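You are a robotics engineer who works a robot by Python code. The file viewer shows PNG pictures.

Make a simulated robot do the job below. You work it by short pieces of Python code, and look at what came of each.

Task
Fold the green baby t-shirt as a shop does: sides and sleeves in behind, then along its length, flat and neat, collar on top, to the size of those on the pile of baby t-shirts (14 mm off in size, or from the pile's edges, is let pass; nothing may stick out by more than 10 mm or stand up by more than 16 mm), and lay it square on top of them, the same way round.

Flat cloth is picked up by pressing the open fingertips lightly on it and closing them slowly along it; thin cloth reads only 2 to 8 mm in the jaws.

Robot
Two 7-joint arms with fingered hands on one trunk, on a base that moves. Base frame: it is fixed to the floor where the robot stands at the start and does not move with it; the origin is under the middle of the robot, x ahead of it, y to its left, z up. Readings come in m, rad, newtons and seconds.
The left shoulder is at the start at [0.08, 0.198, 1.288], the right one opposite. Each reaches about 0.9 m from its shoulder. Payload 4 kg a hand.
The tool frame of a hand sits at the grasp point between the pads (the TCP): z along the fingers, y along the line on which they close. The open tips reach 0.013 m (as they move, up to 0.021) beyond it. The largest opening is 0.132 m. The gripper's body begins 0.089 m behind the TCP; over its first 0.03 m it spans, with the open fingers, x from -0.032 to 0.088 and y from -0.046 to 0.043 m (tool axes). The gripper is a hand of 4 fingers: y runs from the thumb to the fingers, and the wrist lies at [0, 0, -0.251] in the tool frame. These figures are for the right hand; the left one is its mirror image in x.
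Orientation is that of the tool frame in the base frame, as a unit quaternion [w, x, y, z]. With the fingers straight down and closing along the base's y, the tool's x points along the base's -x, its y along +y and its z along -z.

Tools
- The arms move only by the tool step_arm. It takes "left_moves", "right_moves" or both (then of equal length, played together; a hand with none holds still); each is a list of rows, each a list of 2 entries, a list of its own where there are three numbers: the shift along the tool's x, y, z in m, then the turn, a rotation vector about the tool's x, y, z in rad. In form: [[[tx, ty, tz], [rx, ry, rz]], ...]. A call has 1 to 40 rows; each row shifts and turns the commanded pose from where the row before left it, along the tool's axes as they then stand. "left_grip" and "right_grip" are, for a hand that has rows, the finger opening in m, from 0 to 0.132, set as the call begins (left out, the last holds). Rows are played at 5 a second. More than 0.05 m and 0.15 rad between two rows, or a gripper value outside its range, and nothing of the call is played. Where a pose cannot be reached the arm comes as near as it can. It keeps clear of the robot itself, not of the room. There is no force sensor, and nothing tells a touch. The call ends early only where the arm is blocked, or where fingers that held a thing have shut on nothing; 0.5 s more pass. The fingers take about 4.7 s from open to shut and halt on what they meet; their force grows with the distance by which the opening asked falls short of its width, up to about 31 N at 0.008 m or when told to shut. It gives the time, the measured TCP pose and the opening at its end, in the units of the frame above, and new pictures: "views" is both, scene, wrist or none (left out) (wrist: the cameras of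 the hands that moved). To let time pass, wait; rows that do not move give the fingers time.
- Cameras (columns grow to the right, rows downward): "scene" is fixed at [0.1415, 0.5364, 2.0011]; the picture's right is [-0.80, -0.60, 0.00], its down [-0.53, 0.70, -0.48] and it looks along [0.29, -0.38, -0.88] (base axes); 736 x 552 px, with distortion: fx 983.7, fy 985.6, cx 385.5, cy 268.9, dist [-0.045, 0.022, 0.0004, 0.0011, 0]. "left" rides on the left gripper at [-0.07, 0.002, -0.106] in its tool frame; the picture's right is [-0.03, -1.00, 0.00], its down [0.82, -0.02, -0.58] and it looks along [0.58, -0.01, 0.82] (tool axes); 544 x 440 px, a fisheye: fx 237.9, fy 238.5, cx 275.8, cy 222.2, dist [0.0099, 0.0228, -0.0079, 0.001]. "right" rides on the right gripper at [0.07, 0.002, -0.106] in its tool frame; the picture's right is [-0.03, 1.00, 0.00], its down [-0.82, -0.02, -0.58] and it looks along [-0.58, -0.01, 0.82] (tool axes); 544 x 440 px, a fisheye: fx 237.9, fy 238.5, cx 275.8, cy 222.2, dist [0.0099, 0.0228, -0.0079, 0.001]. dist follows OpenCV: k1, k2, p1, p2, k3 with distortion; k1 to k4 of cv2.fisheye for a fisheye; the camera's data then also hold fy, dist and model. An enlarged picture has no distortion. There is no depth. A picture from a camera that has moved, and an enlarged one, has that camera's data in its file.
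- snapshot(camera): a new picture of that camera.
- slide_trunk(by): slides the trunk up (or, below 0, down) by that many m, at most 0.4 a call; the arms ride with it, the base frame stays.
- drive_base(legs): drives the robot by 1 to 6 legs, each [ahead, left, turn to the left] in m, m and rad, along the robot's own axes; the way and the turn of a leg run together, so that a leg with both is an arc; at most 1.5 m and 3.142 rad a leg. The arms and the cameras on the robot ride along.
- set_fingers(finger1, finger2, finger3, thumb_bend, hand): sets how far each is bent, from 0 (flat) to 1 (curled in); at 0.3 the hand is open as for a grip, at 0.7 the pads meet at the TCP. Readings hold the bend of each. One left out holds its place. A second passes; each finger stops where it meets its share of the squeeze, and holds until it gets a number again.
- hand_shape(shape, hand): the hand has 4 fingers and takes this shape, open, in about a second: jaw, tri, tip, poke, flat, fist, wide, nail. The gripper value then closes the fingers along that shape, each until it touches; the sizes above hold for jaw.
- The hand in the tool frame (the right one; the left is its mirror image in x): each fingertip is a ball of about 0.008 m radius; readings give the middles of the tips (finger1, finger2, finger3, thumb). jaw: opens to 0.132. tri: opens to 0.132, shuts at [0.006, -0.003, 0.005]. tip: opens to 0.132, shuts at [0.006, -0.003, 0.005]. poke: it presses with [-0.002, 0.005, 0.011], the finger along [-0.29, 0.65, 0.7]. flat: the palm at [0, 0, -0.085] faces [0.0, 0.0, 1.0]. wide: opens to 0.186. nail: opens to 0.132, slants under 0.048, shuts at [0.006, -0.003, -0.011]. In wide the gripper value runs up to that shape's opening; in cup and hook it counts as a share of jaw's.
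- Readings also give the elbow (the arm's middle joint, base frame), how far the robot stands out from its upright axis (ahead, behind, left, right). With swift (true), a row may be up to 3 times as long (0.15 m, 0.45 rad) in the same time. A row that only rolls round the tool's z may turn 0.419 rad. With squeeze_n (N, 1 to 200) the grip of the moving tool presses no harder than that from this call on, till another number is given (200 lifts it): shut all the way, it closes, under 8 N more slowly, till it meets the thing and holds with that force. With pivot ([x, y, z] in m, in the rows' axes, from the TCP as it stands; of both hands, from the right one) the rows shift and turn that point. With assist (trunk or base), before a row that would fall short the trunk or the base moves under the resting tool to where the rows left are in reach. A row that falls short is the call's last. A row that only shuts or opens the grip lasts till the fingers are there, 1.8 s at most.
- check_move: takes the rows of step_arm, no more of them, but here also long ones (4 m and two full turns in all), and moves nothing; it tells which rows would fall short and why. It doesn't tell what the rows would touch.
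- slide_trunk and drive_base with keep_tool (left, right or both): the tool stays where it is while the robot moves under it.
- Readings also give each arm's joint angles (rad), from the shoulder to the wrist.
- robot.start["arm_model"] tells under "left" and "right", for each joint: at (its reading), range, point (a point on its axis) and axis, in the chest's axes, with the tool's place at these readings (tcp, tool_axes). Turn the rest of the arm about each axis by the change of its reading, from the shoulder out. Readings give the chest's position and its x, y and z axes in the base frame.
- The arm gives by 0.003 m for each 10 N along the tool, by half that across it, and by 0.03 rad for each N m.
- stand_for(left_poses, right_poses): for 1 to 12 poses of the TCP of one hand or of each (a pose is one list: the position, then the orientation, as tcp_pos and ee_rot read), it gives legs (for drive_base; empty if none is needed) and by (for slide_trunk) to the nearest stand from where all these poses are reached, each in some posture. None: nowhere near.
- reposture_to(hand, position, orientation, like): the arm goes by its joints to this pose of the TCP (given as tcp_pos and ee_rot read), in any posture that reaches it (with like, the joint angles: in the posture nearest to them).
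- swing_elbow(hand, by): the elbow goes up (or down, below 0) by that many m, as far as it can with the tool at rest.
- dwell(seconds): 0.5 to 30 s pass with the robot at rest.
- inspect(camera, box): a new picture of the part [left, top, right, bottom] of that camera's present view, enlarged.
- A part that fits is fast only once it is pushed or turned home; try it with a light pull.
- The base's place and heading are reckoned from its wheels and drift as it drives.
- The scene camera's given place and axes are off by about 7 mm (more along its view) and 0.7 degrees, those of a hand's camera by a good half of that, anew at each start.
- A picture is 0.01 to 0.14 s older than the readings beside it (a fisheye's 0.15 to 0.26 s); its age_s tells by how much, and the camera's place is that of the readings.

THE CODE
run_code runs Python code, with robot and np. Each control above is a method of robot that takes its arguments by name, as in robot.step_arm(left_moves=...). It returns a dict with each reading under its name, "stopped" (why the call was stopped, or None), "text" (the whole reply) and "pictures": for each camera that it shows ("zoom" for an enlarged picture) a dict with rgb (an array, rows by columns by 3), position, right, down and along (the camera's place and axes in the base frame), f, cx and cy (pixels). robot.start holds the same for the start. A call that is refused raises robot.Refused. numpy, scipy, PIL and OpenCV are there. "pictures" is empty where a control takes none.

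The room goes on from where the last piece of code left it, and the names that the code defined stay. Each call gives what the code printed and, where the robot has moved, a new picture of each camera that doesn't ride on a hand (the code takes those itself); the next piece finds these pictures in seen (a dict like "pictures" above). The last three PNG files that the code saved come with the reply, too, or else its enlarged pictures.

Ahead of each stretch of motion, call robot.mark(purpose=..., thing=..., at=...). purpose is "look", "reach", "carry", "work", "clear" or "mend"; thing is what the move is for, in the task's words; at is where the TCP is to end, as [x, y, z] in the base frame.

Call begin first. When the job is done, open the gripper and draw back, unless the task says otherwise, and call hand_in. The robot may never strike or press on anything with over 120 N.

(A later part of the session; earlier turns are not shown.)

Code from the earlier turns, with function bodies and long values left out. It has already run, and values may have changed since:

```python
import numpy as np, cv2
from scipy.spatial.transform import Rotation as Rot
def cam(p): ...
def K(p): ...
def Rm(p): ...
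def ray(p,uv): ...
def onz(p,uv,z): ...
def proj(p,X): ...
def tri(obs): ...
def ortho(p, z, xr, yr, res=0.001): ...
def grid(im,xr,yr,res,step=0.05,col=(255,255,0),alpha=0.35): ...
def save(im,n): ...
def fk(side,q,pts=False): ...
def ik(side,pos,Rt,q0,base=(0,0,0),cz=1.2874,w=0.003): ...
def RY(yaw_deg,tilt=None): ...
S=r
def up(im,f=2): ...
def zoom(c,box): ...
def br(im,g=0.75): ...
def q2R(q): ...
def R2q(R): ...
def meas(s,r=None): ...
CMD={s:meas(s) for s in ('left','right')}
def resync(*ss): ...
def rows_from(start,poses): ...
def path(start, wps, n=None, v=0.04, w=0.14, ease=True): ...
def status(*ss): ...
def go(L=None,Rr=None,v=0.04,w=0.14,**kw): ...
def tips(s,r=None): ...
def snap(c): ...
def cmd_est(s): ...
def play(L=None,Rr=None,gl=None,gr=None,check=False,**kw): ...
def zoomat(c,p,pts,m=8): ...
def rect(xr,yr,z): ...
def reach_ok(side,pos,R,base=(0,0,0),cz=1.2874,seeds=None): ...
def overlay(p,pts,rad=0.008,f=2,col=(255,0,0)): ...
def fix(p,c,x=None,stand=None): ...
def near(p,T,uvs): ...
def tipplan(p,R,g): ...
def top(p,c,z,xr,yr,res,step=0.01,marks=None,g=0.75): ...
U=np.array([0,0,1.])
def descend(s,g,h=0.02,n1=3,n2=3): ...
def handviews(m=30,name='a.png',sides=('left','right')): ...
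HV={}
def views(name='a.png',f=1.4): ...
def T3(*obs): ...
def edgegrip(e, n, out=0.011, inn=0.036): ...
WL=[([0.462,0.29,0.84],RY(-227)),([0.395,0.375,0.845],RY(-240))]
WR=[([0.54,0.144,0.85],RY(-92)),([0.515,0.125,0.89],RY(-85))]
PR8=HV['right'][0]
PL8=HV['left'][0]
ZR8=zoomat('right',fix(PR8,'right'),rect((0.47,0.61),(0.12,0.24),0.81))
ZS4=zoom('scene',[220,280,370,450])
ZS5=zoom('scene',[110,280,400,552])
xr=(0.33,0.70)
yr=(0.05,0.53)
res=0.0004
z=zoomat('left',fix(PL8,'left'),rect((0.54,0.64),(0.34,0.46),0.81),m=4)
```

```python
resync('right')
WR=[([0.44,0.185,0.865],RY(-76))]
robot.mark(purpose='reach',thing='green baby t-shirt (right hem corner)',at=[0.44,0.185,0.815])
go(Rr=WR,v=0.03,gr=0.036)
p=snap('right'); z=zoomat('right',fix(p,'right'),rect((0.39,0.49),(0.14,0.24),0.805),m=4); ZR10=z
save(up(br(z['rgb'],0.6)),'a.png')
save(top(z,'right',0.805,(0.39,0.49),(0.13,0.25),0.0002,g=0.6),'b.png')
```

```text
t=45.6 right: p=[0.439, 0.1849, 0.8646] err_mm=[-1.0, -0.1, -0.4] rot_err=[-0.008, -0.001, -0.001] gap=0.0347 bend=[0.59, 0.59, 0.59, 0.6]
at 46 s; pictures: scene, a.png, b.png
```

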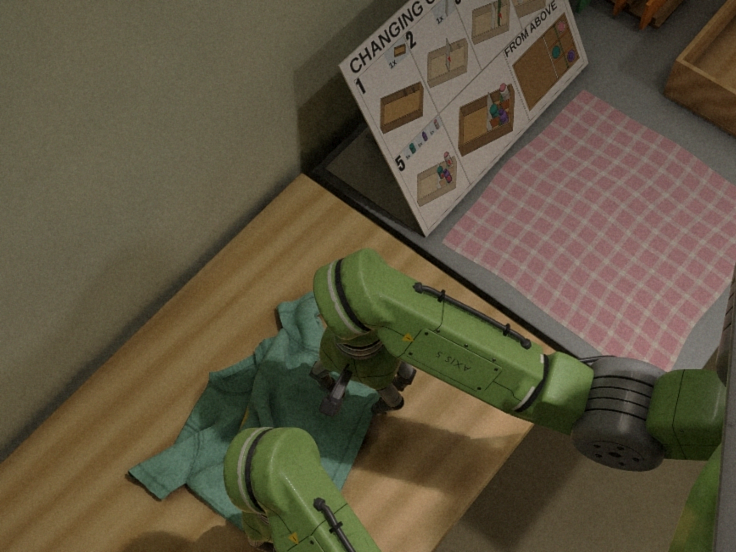

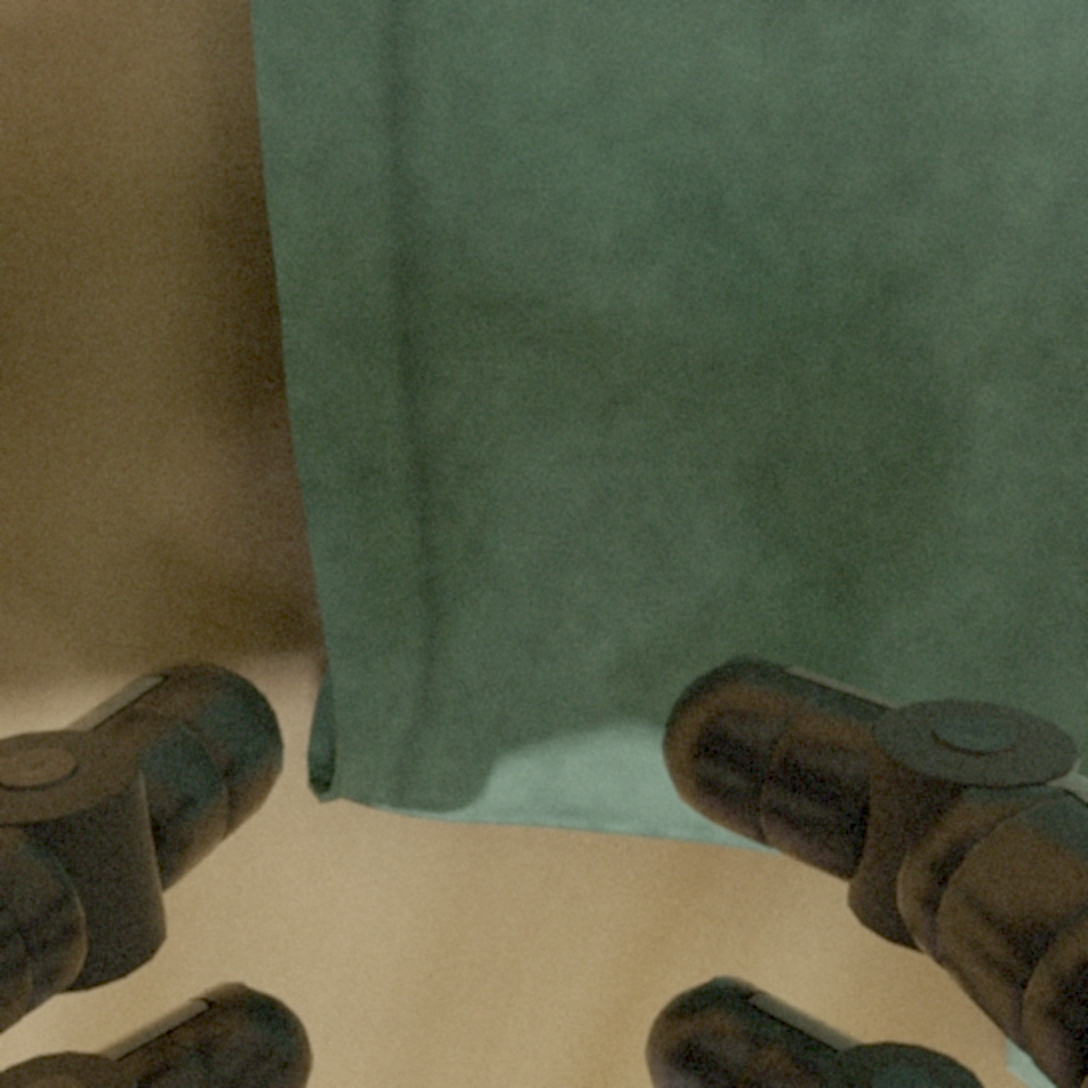

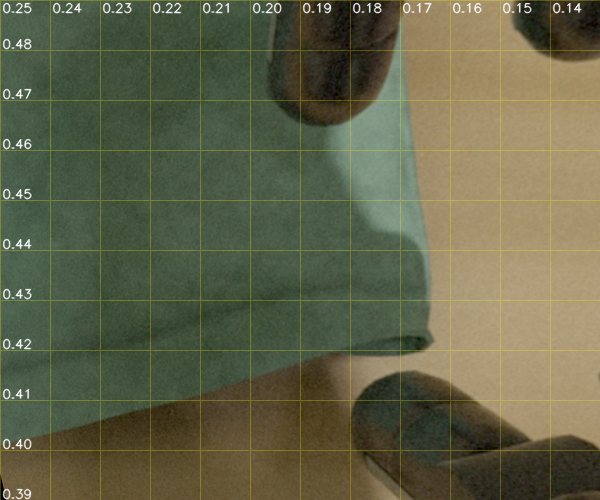

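```python
resync('right')
gR=(np.array([0.432,0.195,0.8135]),RY(-77.3))
robot.mark(purpose='reach',thing='green baby t-shirt (right hem corner)',at=gR[0].tolist())
play(None,descend('right',gR))
handviews(m=45,name='a.png',sides=('right',))
play(None,[(gR[0]+0.0015*k*U,gR[1]) for k in (0,0,0,0.3,0.7,1,1,1)],gr=0)
def pinch(s):
    F=np.array(S[s+'_fingertips']); return np.round([F[0,1]-F[3,1],F[1,1]-F[2,1]],4)
print(S['right_fingertips'],pinch('right'))
handviews(m=55,name='b.png')
```

```text
t=46.8 right: p=[0.4327, 0.196, 0.8157] err_mm=[0.7, 1.0, 2.2] rot_err=[0.004, -0.001, 0.002] gap=0.0349 bend=[0.6, 0.59, 0.59, 0.6]
t=50.6 right: p=[0.4327, 0.1957, 0.8161] err_mm=[0.7, 0.7, 1.1] rot_err=[0.004, -0.001, 0.002] gap=0.0 bend=[0.69, 0.69, 0.71, 0.7]
[[0.0186, 0.0109, 0.0043], [-0.0181, 0.0098, 0.005], [-0.0181, -0.0042, 0.0066], [0.0187, -0.0042, 0.0061]] [0.015 0.014]
at 52 s; pictures: scene, a.png, b.png
```

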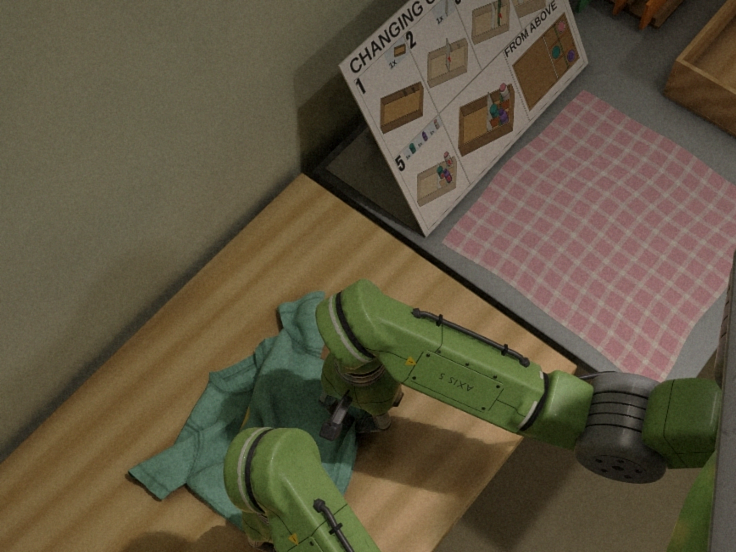

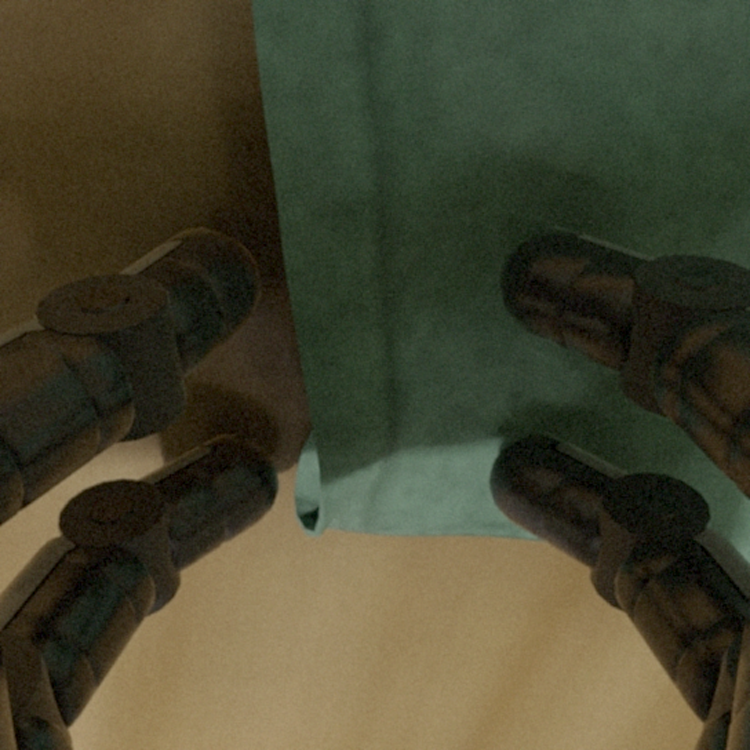

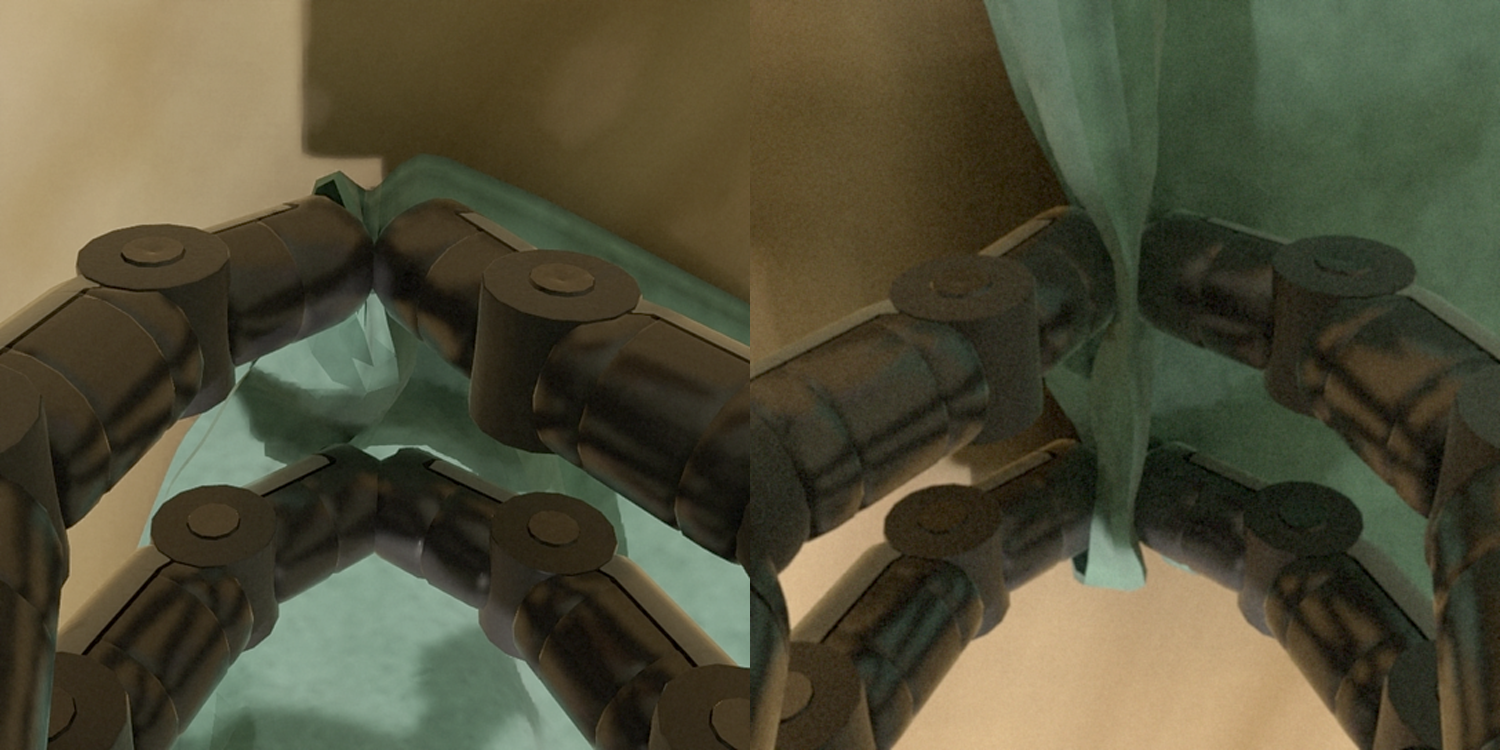

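```python
def ab(th): t=np.radians(th); return np.array([np.cos(t),np.sin(t),0]),np.array([-np.sin(t),np.cos(t),0])
def shoulder(s):
    c=np.array(S['chest position']); A=np.array(S['chest axes']); return c+0.0765*A[0]+(0.1975 if s=='left' else -0.1975)*A[1]
def lean(R,dirxy,deg):
    # fingers point toward dirxy by deg from straight down
    d=np.r_[np.array(dirxy)[:2],0]; d=d/np.linalg.norm(d)
    return Rot.from_rotvec(np.cross([0,0,-1],d)*np.radians(deg)).as_matrix()@R
def radial(s,p,R,deg): return lean(R,(np.array(p)-shoulder(s))[:2],deg)
def hempose(M,th,pl,pr,sep=0.182):
    a,b=ab(th); M=np.array(M,float); L=M+b*sep/2; Rr=M-b*sep/2
    return (L,radial('left',L,RY(-270+th),pl)),(Rr,radial('right',Rr,RY(-90+th),pr))
def pair(ws): return [w[0] for w in ws],[w[1] for w in ws]
resync('left'); CMD['right']=(meas('right')[0]-0.001*U,CMD['right'][1])
for pit in (40,50,58):
    ws=[hempose([0.43,0.27,0.90],22,8,8),hempose([0.45,0.21,1.04],38,pit*0.65,pit*0.65),hempose([0.43,0.13,1.17],52,pit,pit)]
    L,Rr=pair(ws); print(pit,go(L=L,Rr=Rr,v=0.03,check=True)['text'].split('fingertips')[0])
```

```text
40 every row is in reach
left 
50 every row is in reach
left 
58 every row is in reach
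left
at 56 s; pictures: scene
```

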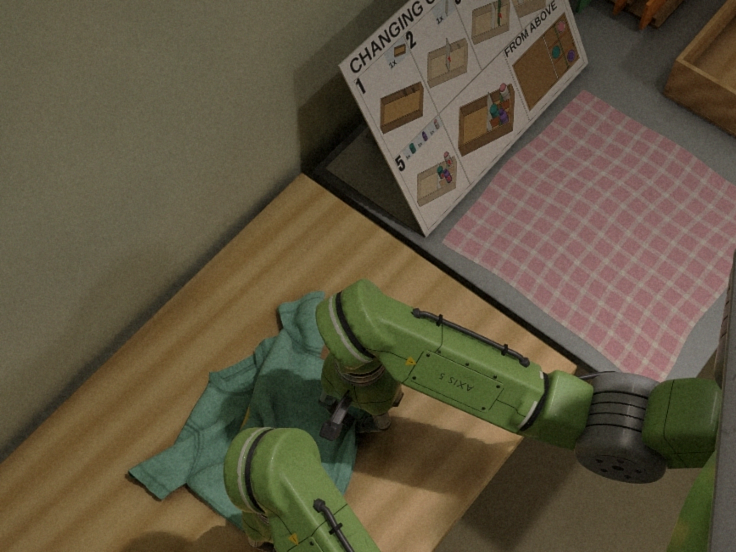

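```python
ws=[hempose([0.43,0.27,0.90],22,8,8),hempose([0.45,0.21,1.04],38,27,27),hempose([0.42,0.115,1.17],55,43,43)]
L,Rr=pair(ws)
print(go(L=L,Rr=Rr,v=0.025,check=True)['text'].split('fingertips')[0])
robot.mark(purpose='work',thing='green baby t-shirt (hang by the hem to turn it over)',at=L[-1][0].tolist())
go(L=L,Rr=Rr,v=0.025)
print(pinch('left'),pinch('right'))
views()
z=zoom('scene',[280,230,520,450]); save(up(br(z['rgb'],0.6)),'b.png')
```

```text
every row is in reach
left 
t=64.3 left: p=[0.3449, 0.1675, 1.1702] err_mm=[-0.6, 0.3, 0.2] rot_err=[0.0, 0.003, -0.001] gap=0.0 bend=[0.69, 0.71, 0.72, 0.7]
t=64.3 right: p=[0.4956, 0.0606, 1.169] err_mm=[1.1, -2.2, -1.0] rot_err=[0.005, 0.001, -0.001] gap=0.0 bend=[0.71, 0.69, 0.71, 0.7]
[0.015 0.008] [0.009 0.014]
at 66 s; pictures: scene, a.png, b.png
```

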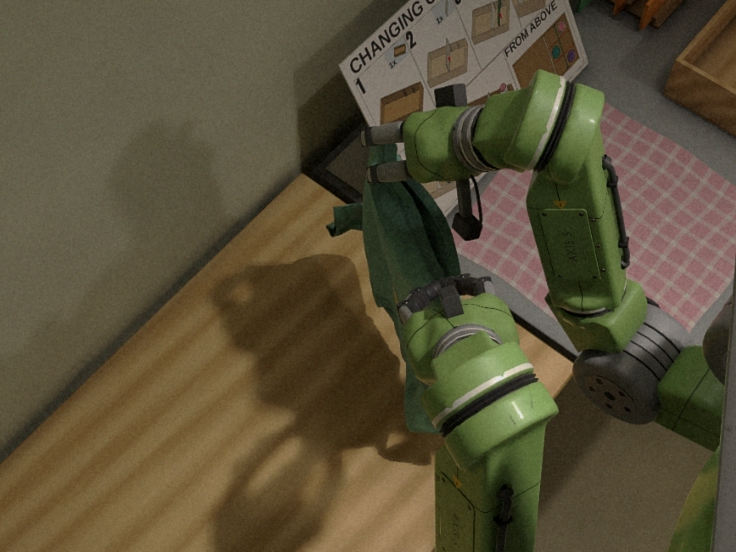

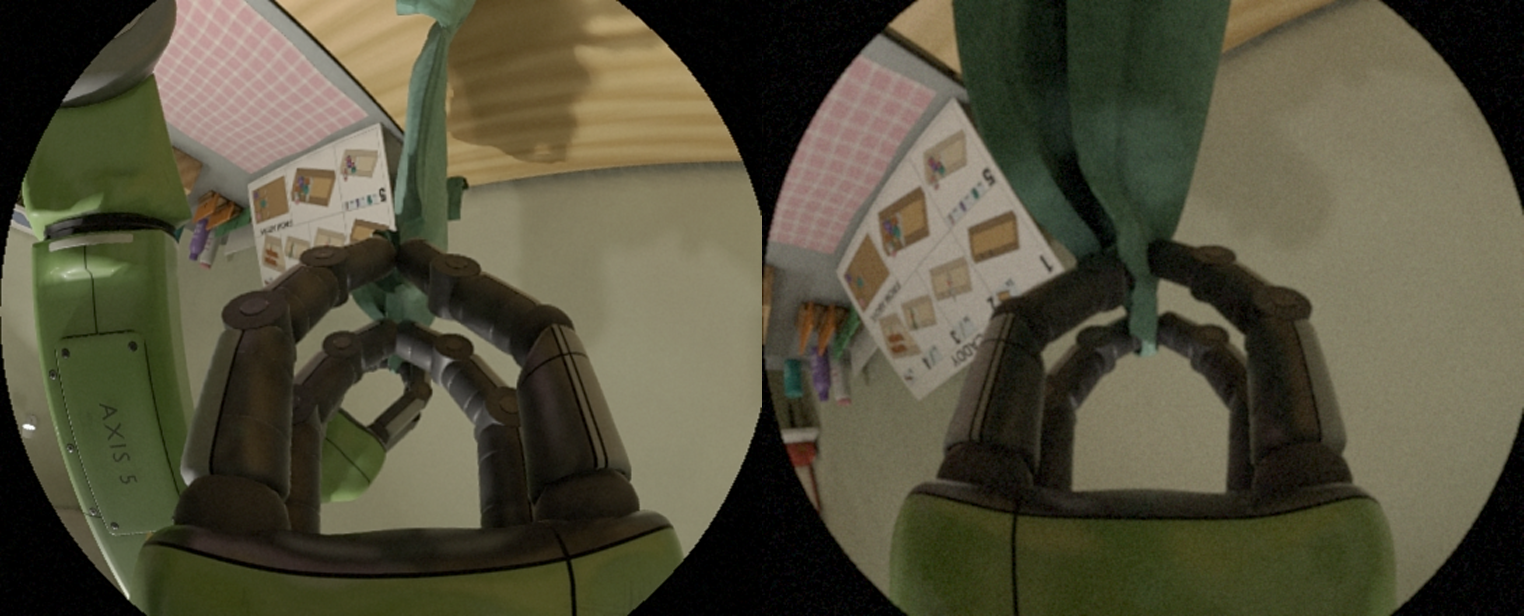

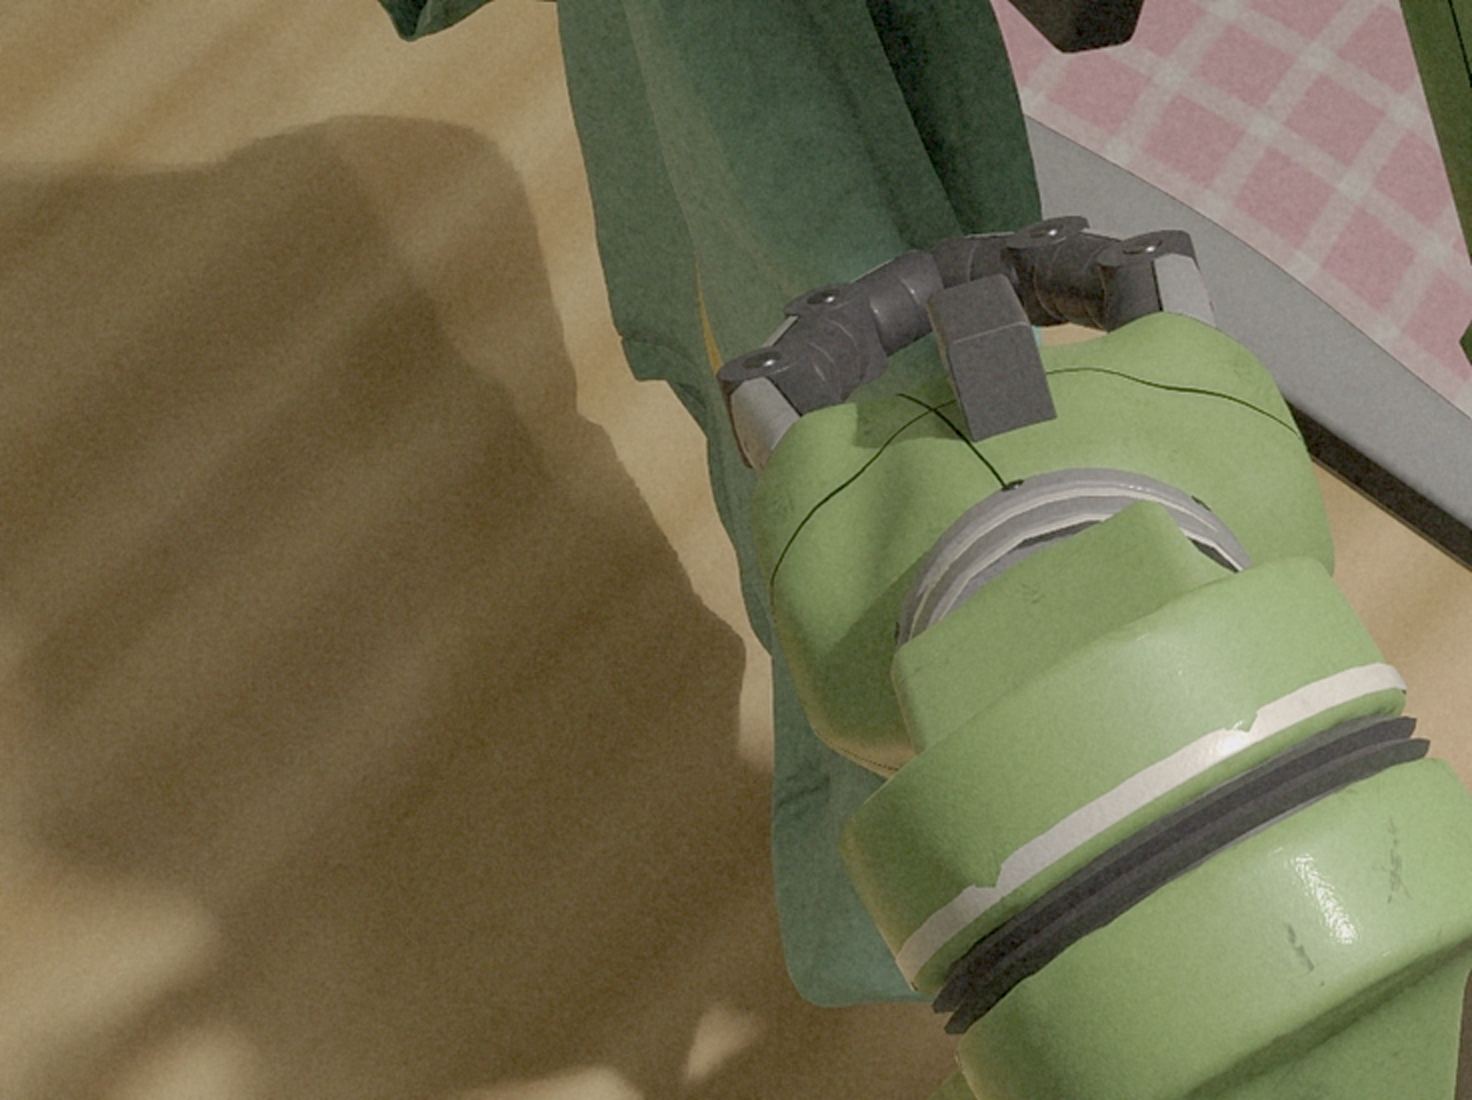

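```python
z=zoom('left',[220,0,400,170]); save(up(br(z['rgb'],0.6)),'a.png')
z=zoom('right',[170,0,380,120]); save(up(br(z['rgb'],0.6)),'b.png')
z=zoom('scene',[300,130,490,450]); save(up(br(z['rgb'],0.6)),'c.png')
resync()
a,b=ab(58); O=np.array([0.42,0.11,0])
def M(s,z): return O+a*s+U*z
ws=[hempose(M(0.01,1.125),57,40,40),hempose(M(0.075,1.05),58,30,32),hempose(M(0.17,0.955),58,18,24),hempose(M(0.26,0.87),58,8,20),hempose(M(0.315,0.828),58,3,18)]
L,Rr=pair(ws)
print(go(L=L,Rr=Rr,v=0.025,check=True)['text'])
print(L[-1][0],Rr[-1][0])
```

```text
every row is in reach
left fingertips at the last pose, as now bent (base frame): [[0.492, 0.427, 0.821], [0.525, 0.412, 0.824], [0.529, 0.419, 0.824], [0.5, 0.439, 0.821]]
right fingertips at the last pose, as now bent (base frame): [[0.653, 0.348, 0.822], [0.683, 0.328, 0.828], [0.677, 0.317, 0.825], [0.647, 0.339, 0.819]]
[0.51  0.425 0.828] [0.664 0.329 0.828]
at 73 s; pictures: scene, a.png, b.png, c.png
```

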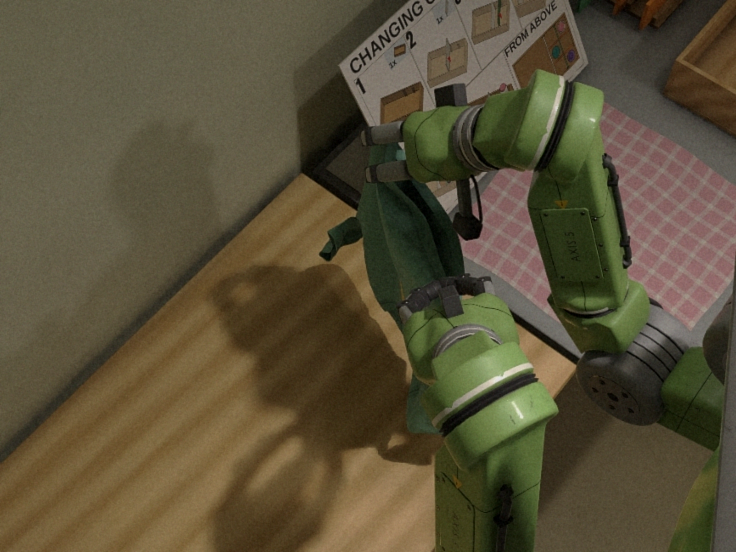

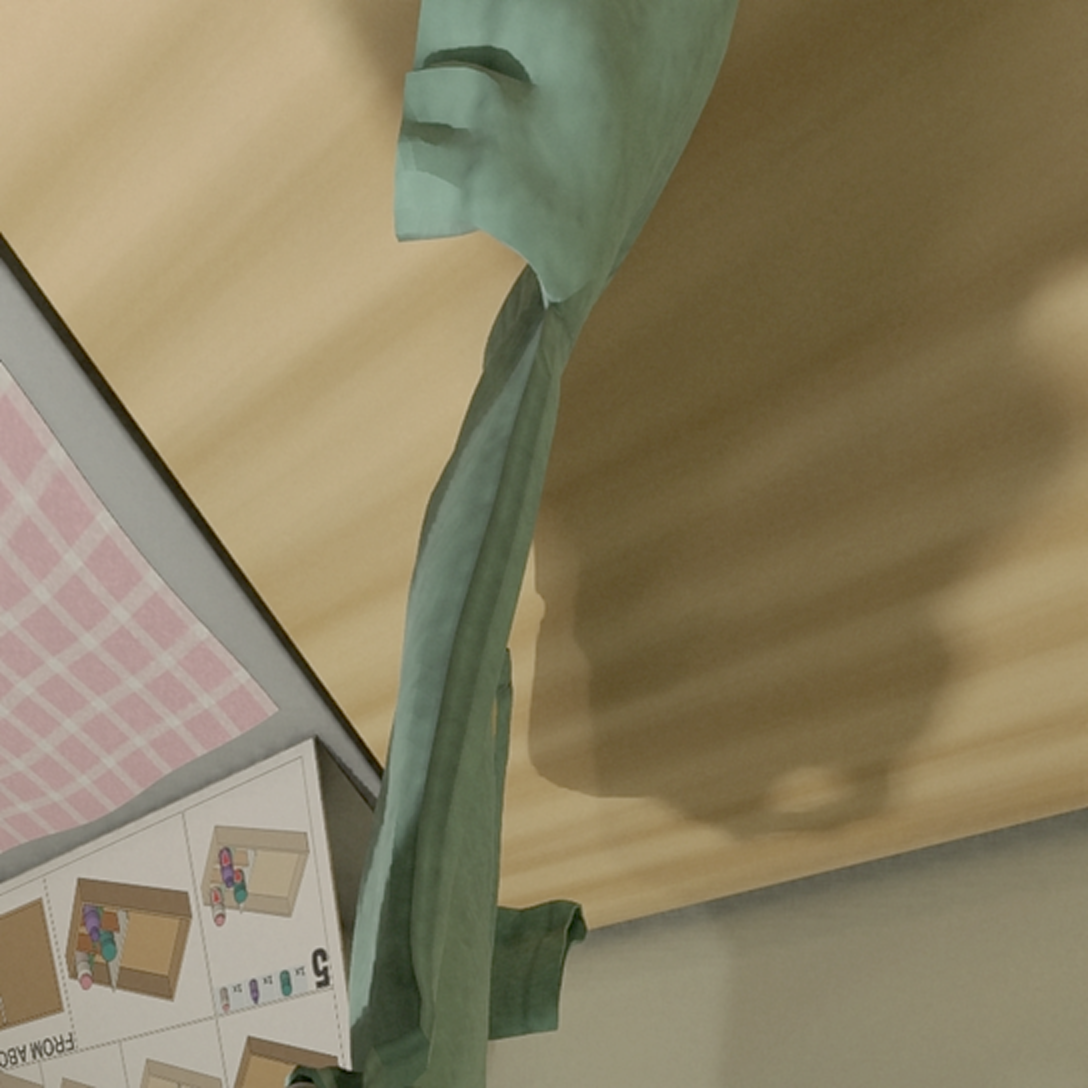

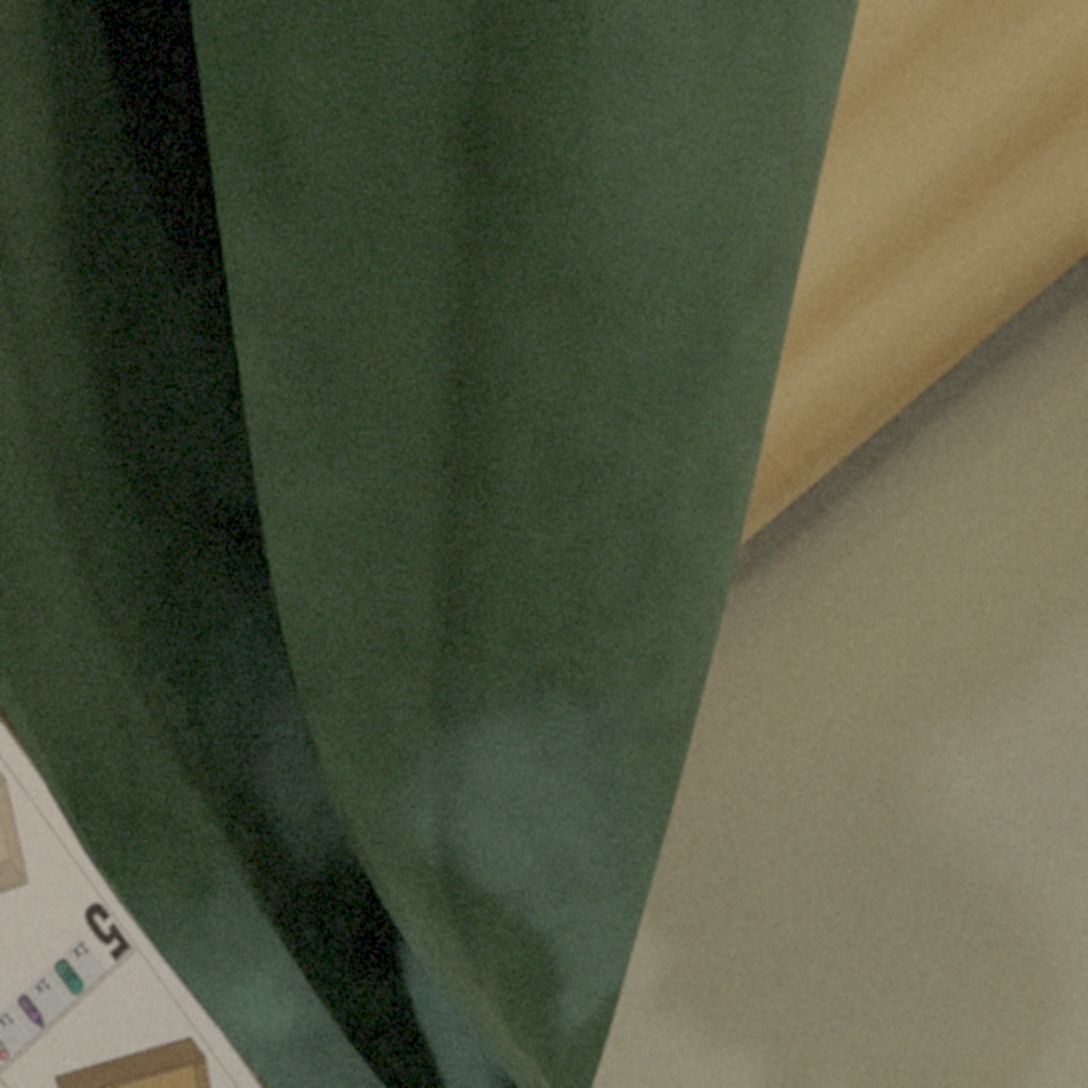

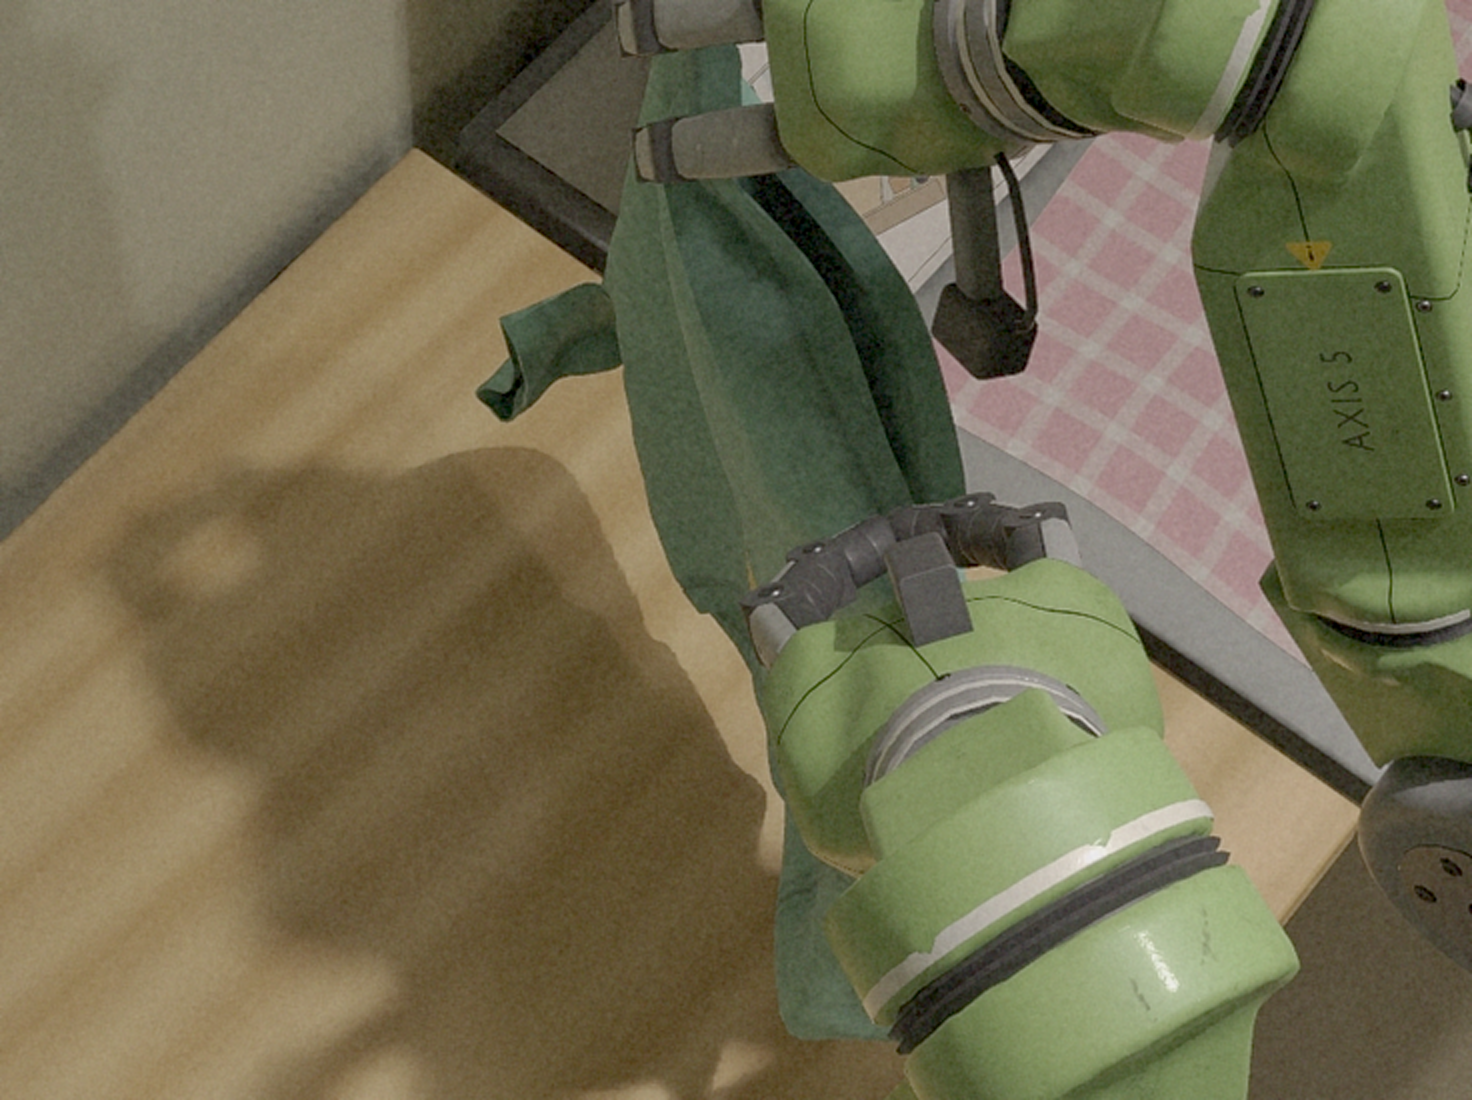

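```python
a,b=ab(61); O=np.array([0.42,0.115,0])
ws=[hempose(M(0.015,1.128),57,41,41),hempose(M(0.09,1.06),60,31,33),hempose(M(0.185,0.965),61,19,26),hempose(M(0.275,0.875),62,8,22),hempose(M(0.33,0.828),62,2,20)]
L,Rr=pair(ws)
robot.mark(purpose='work',thing='green baby t-shirt (lay flat, face down)',at=L[-1][0].tolist())
go(L=L,Rr=Rr,v=0.028)
print(pinch('left'),pinch('right'))
views()
z=zoom('scene',[150,230,470,500]); save(up(br(z['rgb'],0.6)),'b.png')
```

```text
t=78.4 left: p=[0.5016, 0.4458, 0.8274] err_mm=[2.0, -0.5, -0.6] rot_err=[-0.001, -0.002, -0.002] gap=0.0 bend=[0.69, 0.71, 0.72, 0.7]
t=78.4 right: p=[0.6584, 0.3615, 0.8269] err_mm=[-1.9, 0.6, -1.1] rot_err=[-0.002, 0.002, 0.001] gap=0.0 bend=[0.69, 0.71, 0.72, 0.7]
[0.015 0.008] [0.009 0.01 ]
at 79 s; pictures: scene, a.png, b.png
```

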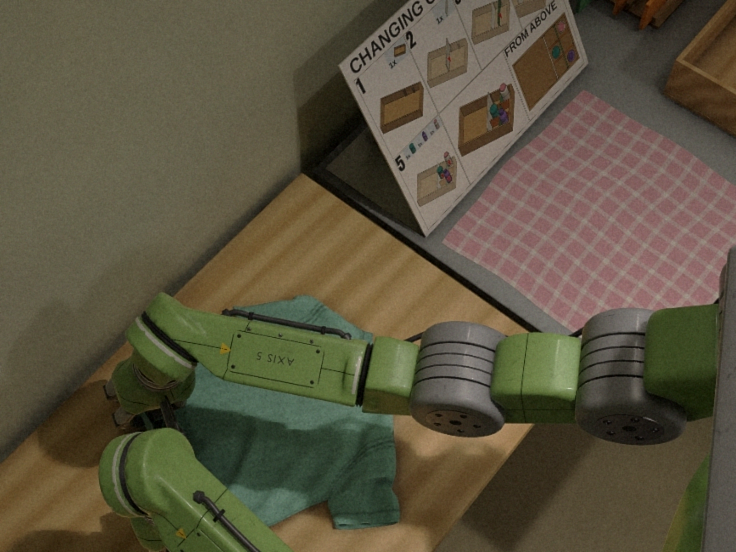

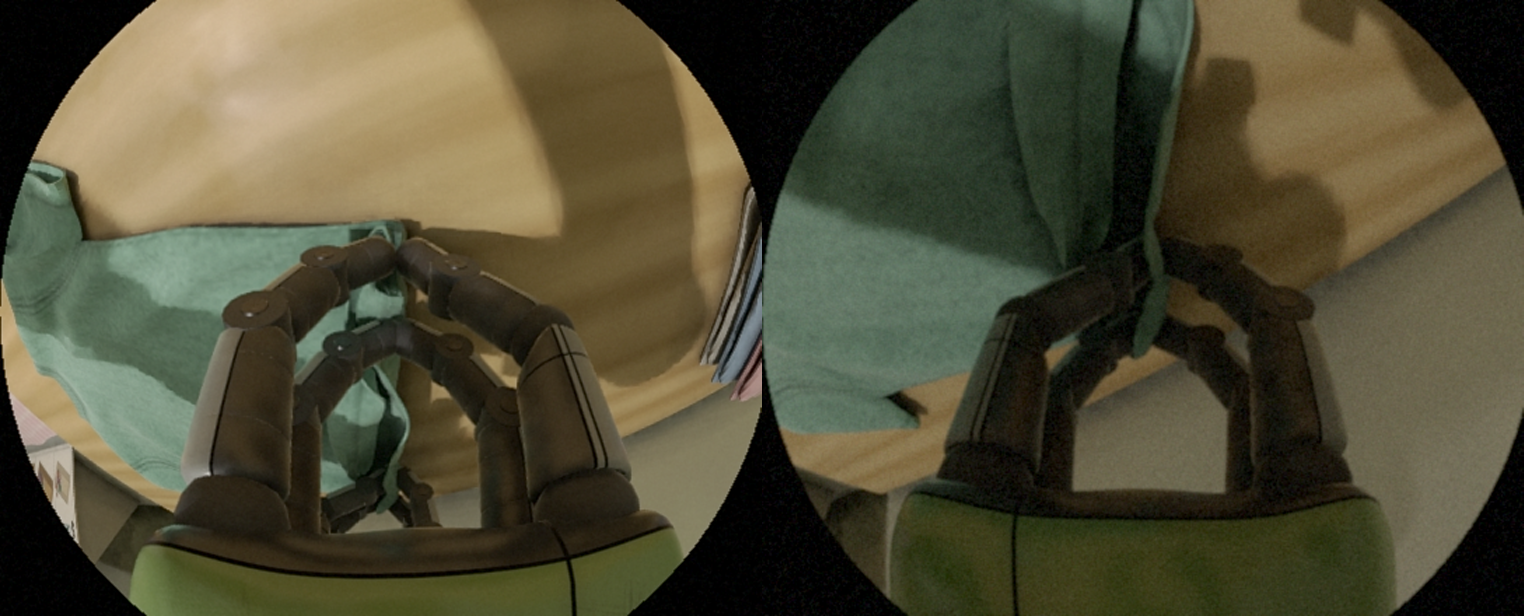

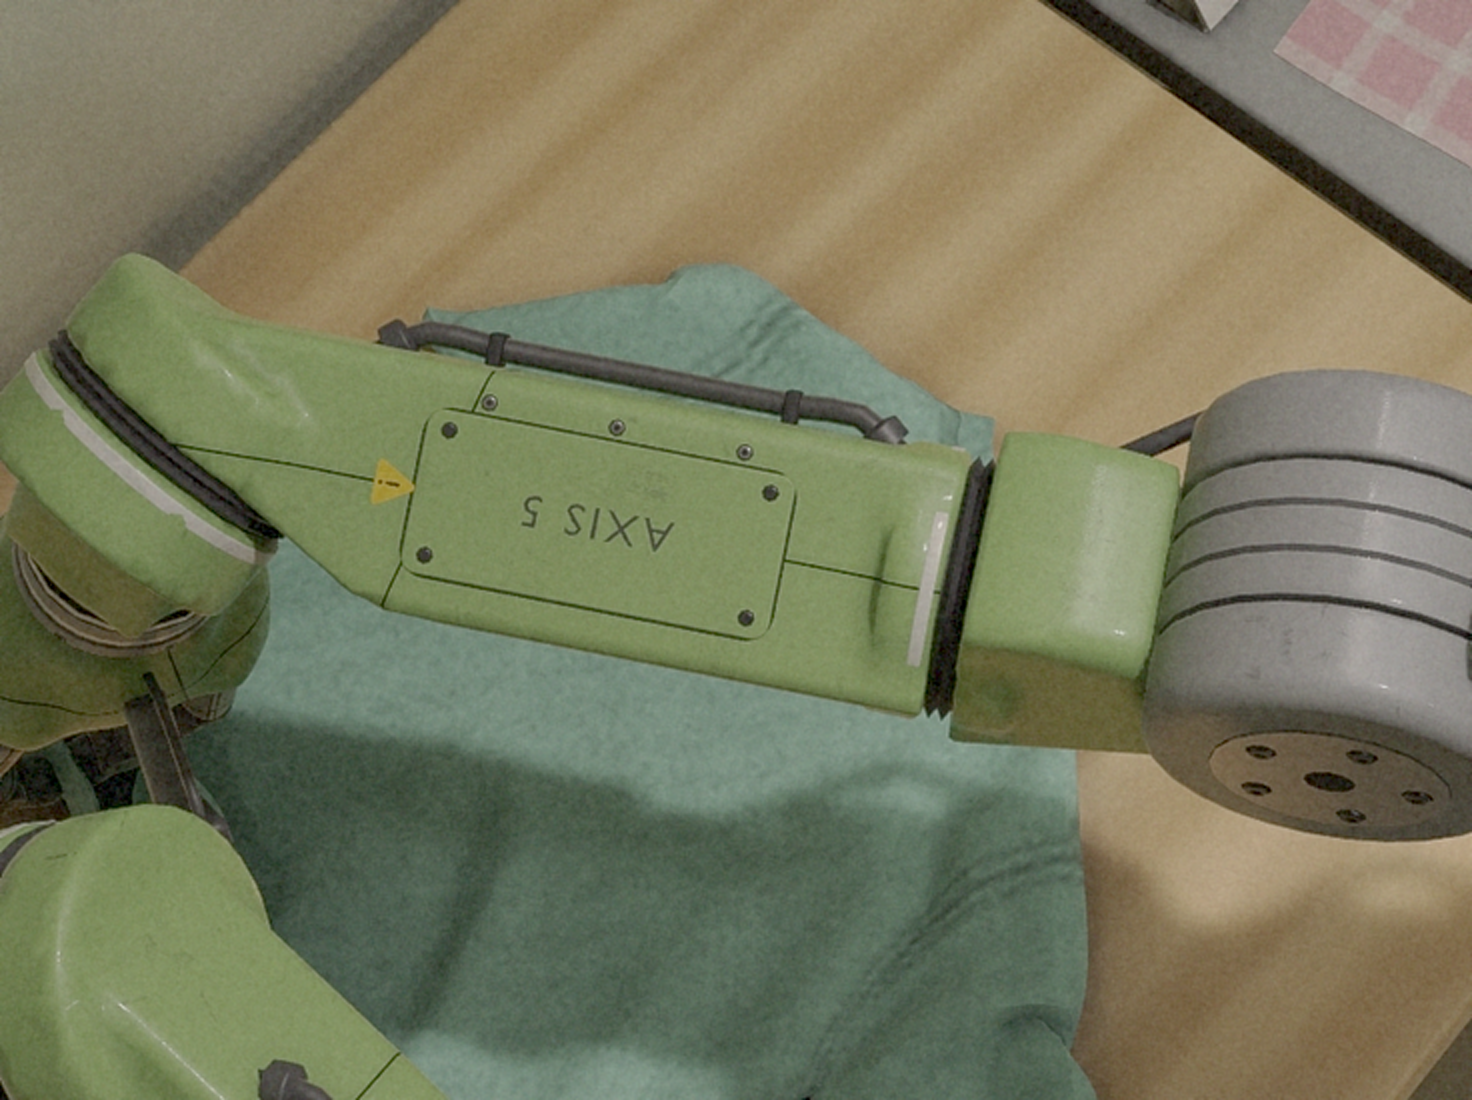

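```python
resync()
a,b=ab(62)
L=[(CMD['left'][0]+b*0.005-U*0.005,CMD['left'][1])]; Rr=[(CMD['right'][0]-b*0.008-U*0.002,CMD['right'][1])]
robot.mark(purpose='work',thing='green baby t-shirt (set the hem down)',at=L[0][0].tolist())
play(path(CMD['left'],L,n=3),path(CMD['right'],Rr,n=3))
handviews(m=70,name='a.png')
robot.mark(purpose='clear',thing='green baby t-shirt (let go of the hem)',at=(CMD['left'][0]+a*0.017).tolist())
play([(CMD['left'][0]+a*0.017*k,CMD['left'][1]) for k in (0,0.1,0.3,0.5,0.75,1)],[(CMD['right'][0]+a*0.017*k,CMD['right'][1]) for k in (0,0.1,0.3,0.5,0.75,1)],gl=0.034,gr=0.034)
handviews(m=70,name='b.png')
```

```text
t=80.2 left: p=[0.4975, 0.4485, 0.8228] err_mm=[0.3, 0.4, 0.4] rot_err=[0.0, 0.0, 0.0] gap=0.0 bend=[0.69, 0.71, 0.72, 0.7]
t=80.2 right: p=[0.6647, 0.358, 0.8249] err_mm=[-0.8, 0.3, 0.0] rot_err=[0.0, -0.0, -0.0] gap=0.0 bend=[0.69, 0.71, 0.72, 0.7]
t=82.7 left: p=[0.5052, 0.4629, 0.8223] err_mm=[0.0, -0.3, -0.1] rot_err=[0.0, 0.0, 0.0] gap=0.0355 bend=[0.6, 0.6, 0.6, 0.59]
t=82.7 right: p=[0.673, 0.3735, 0.8243] err_mm=[-0.4, 0.7, -0.6] rot_err=[-0.002, 0.0, -0.0] gap=0.0231 bend=[0.65, 0.64, 0.64, 0.63]
at 83 s; pictures: scene, a.png, b.png
```

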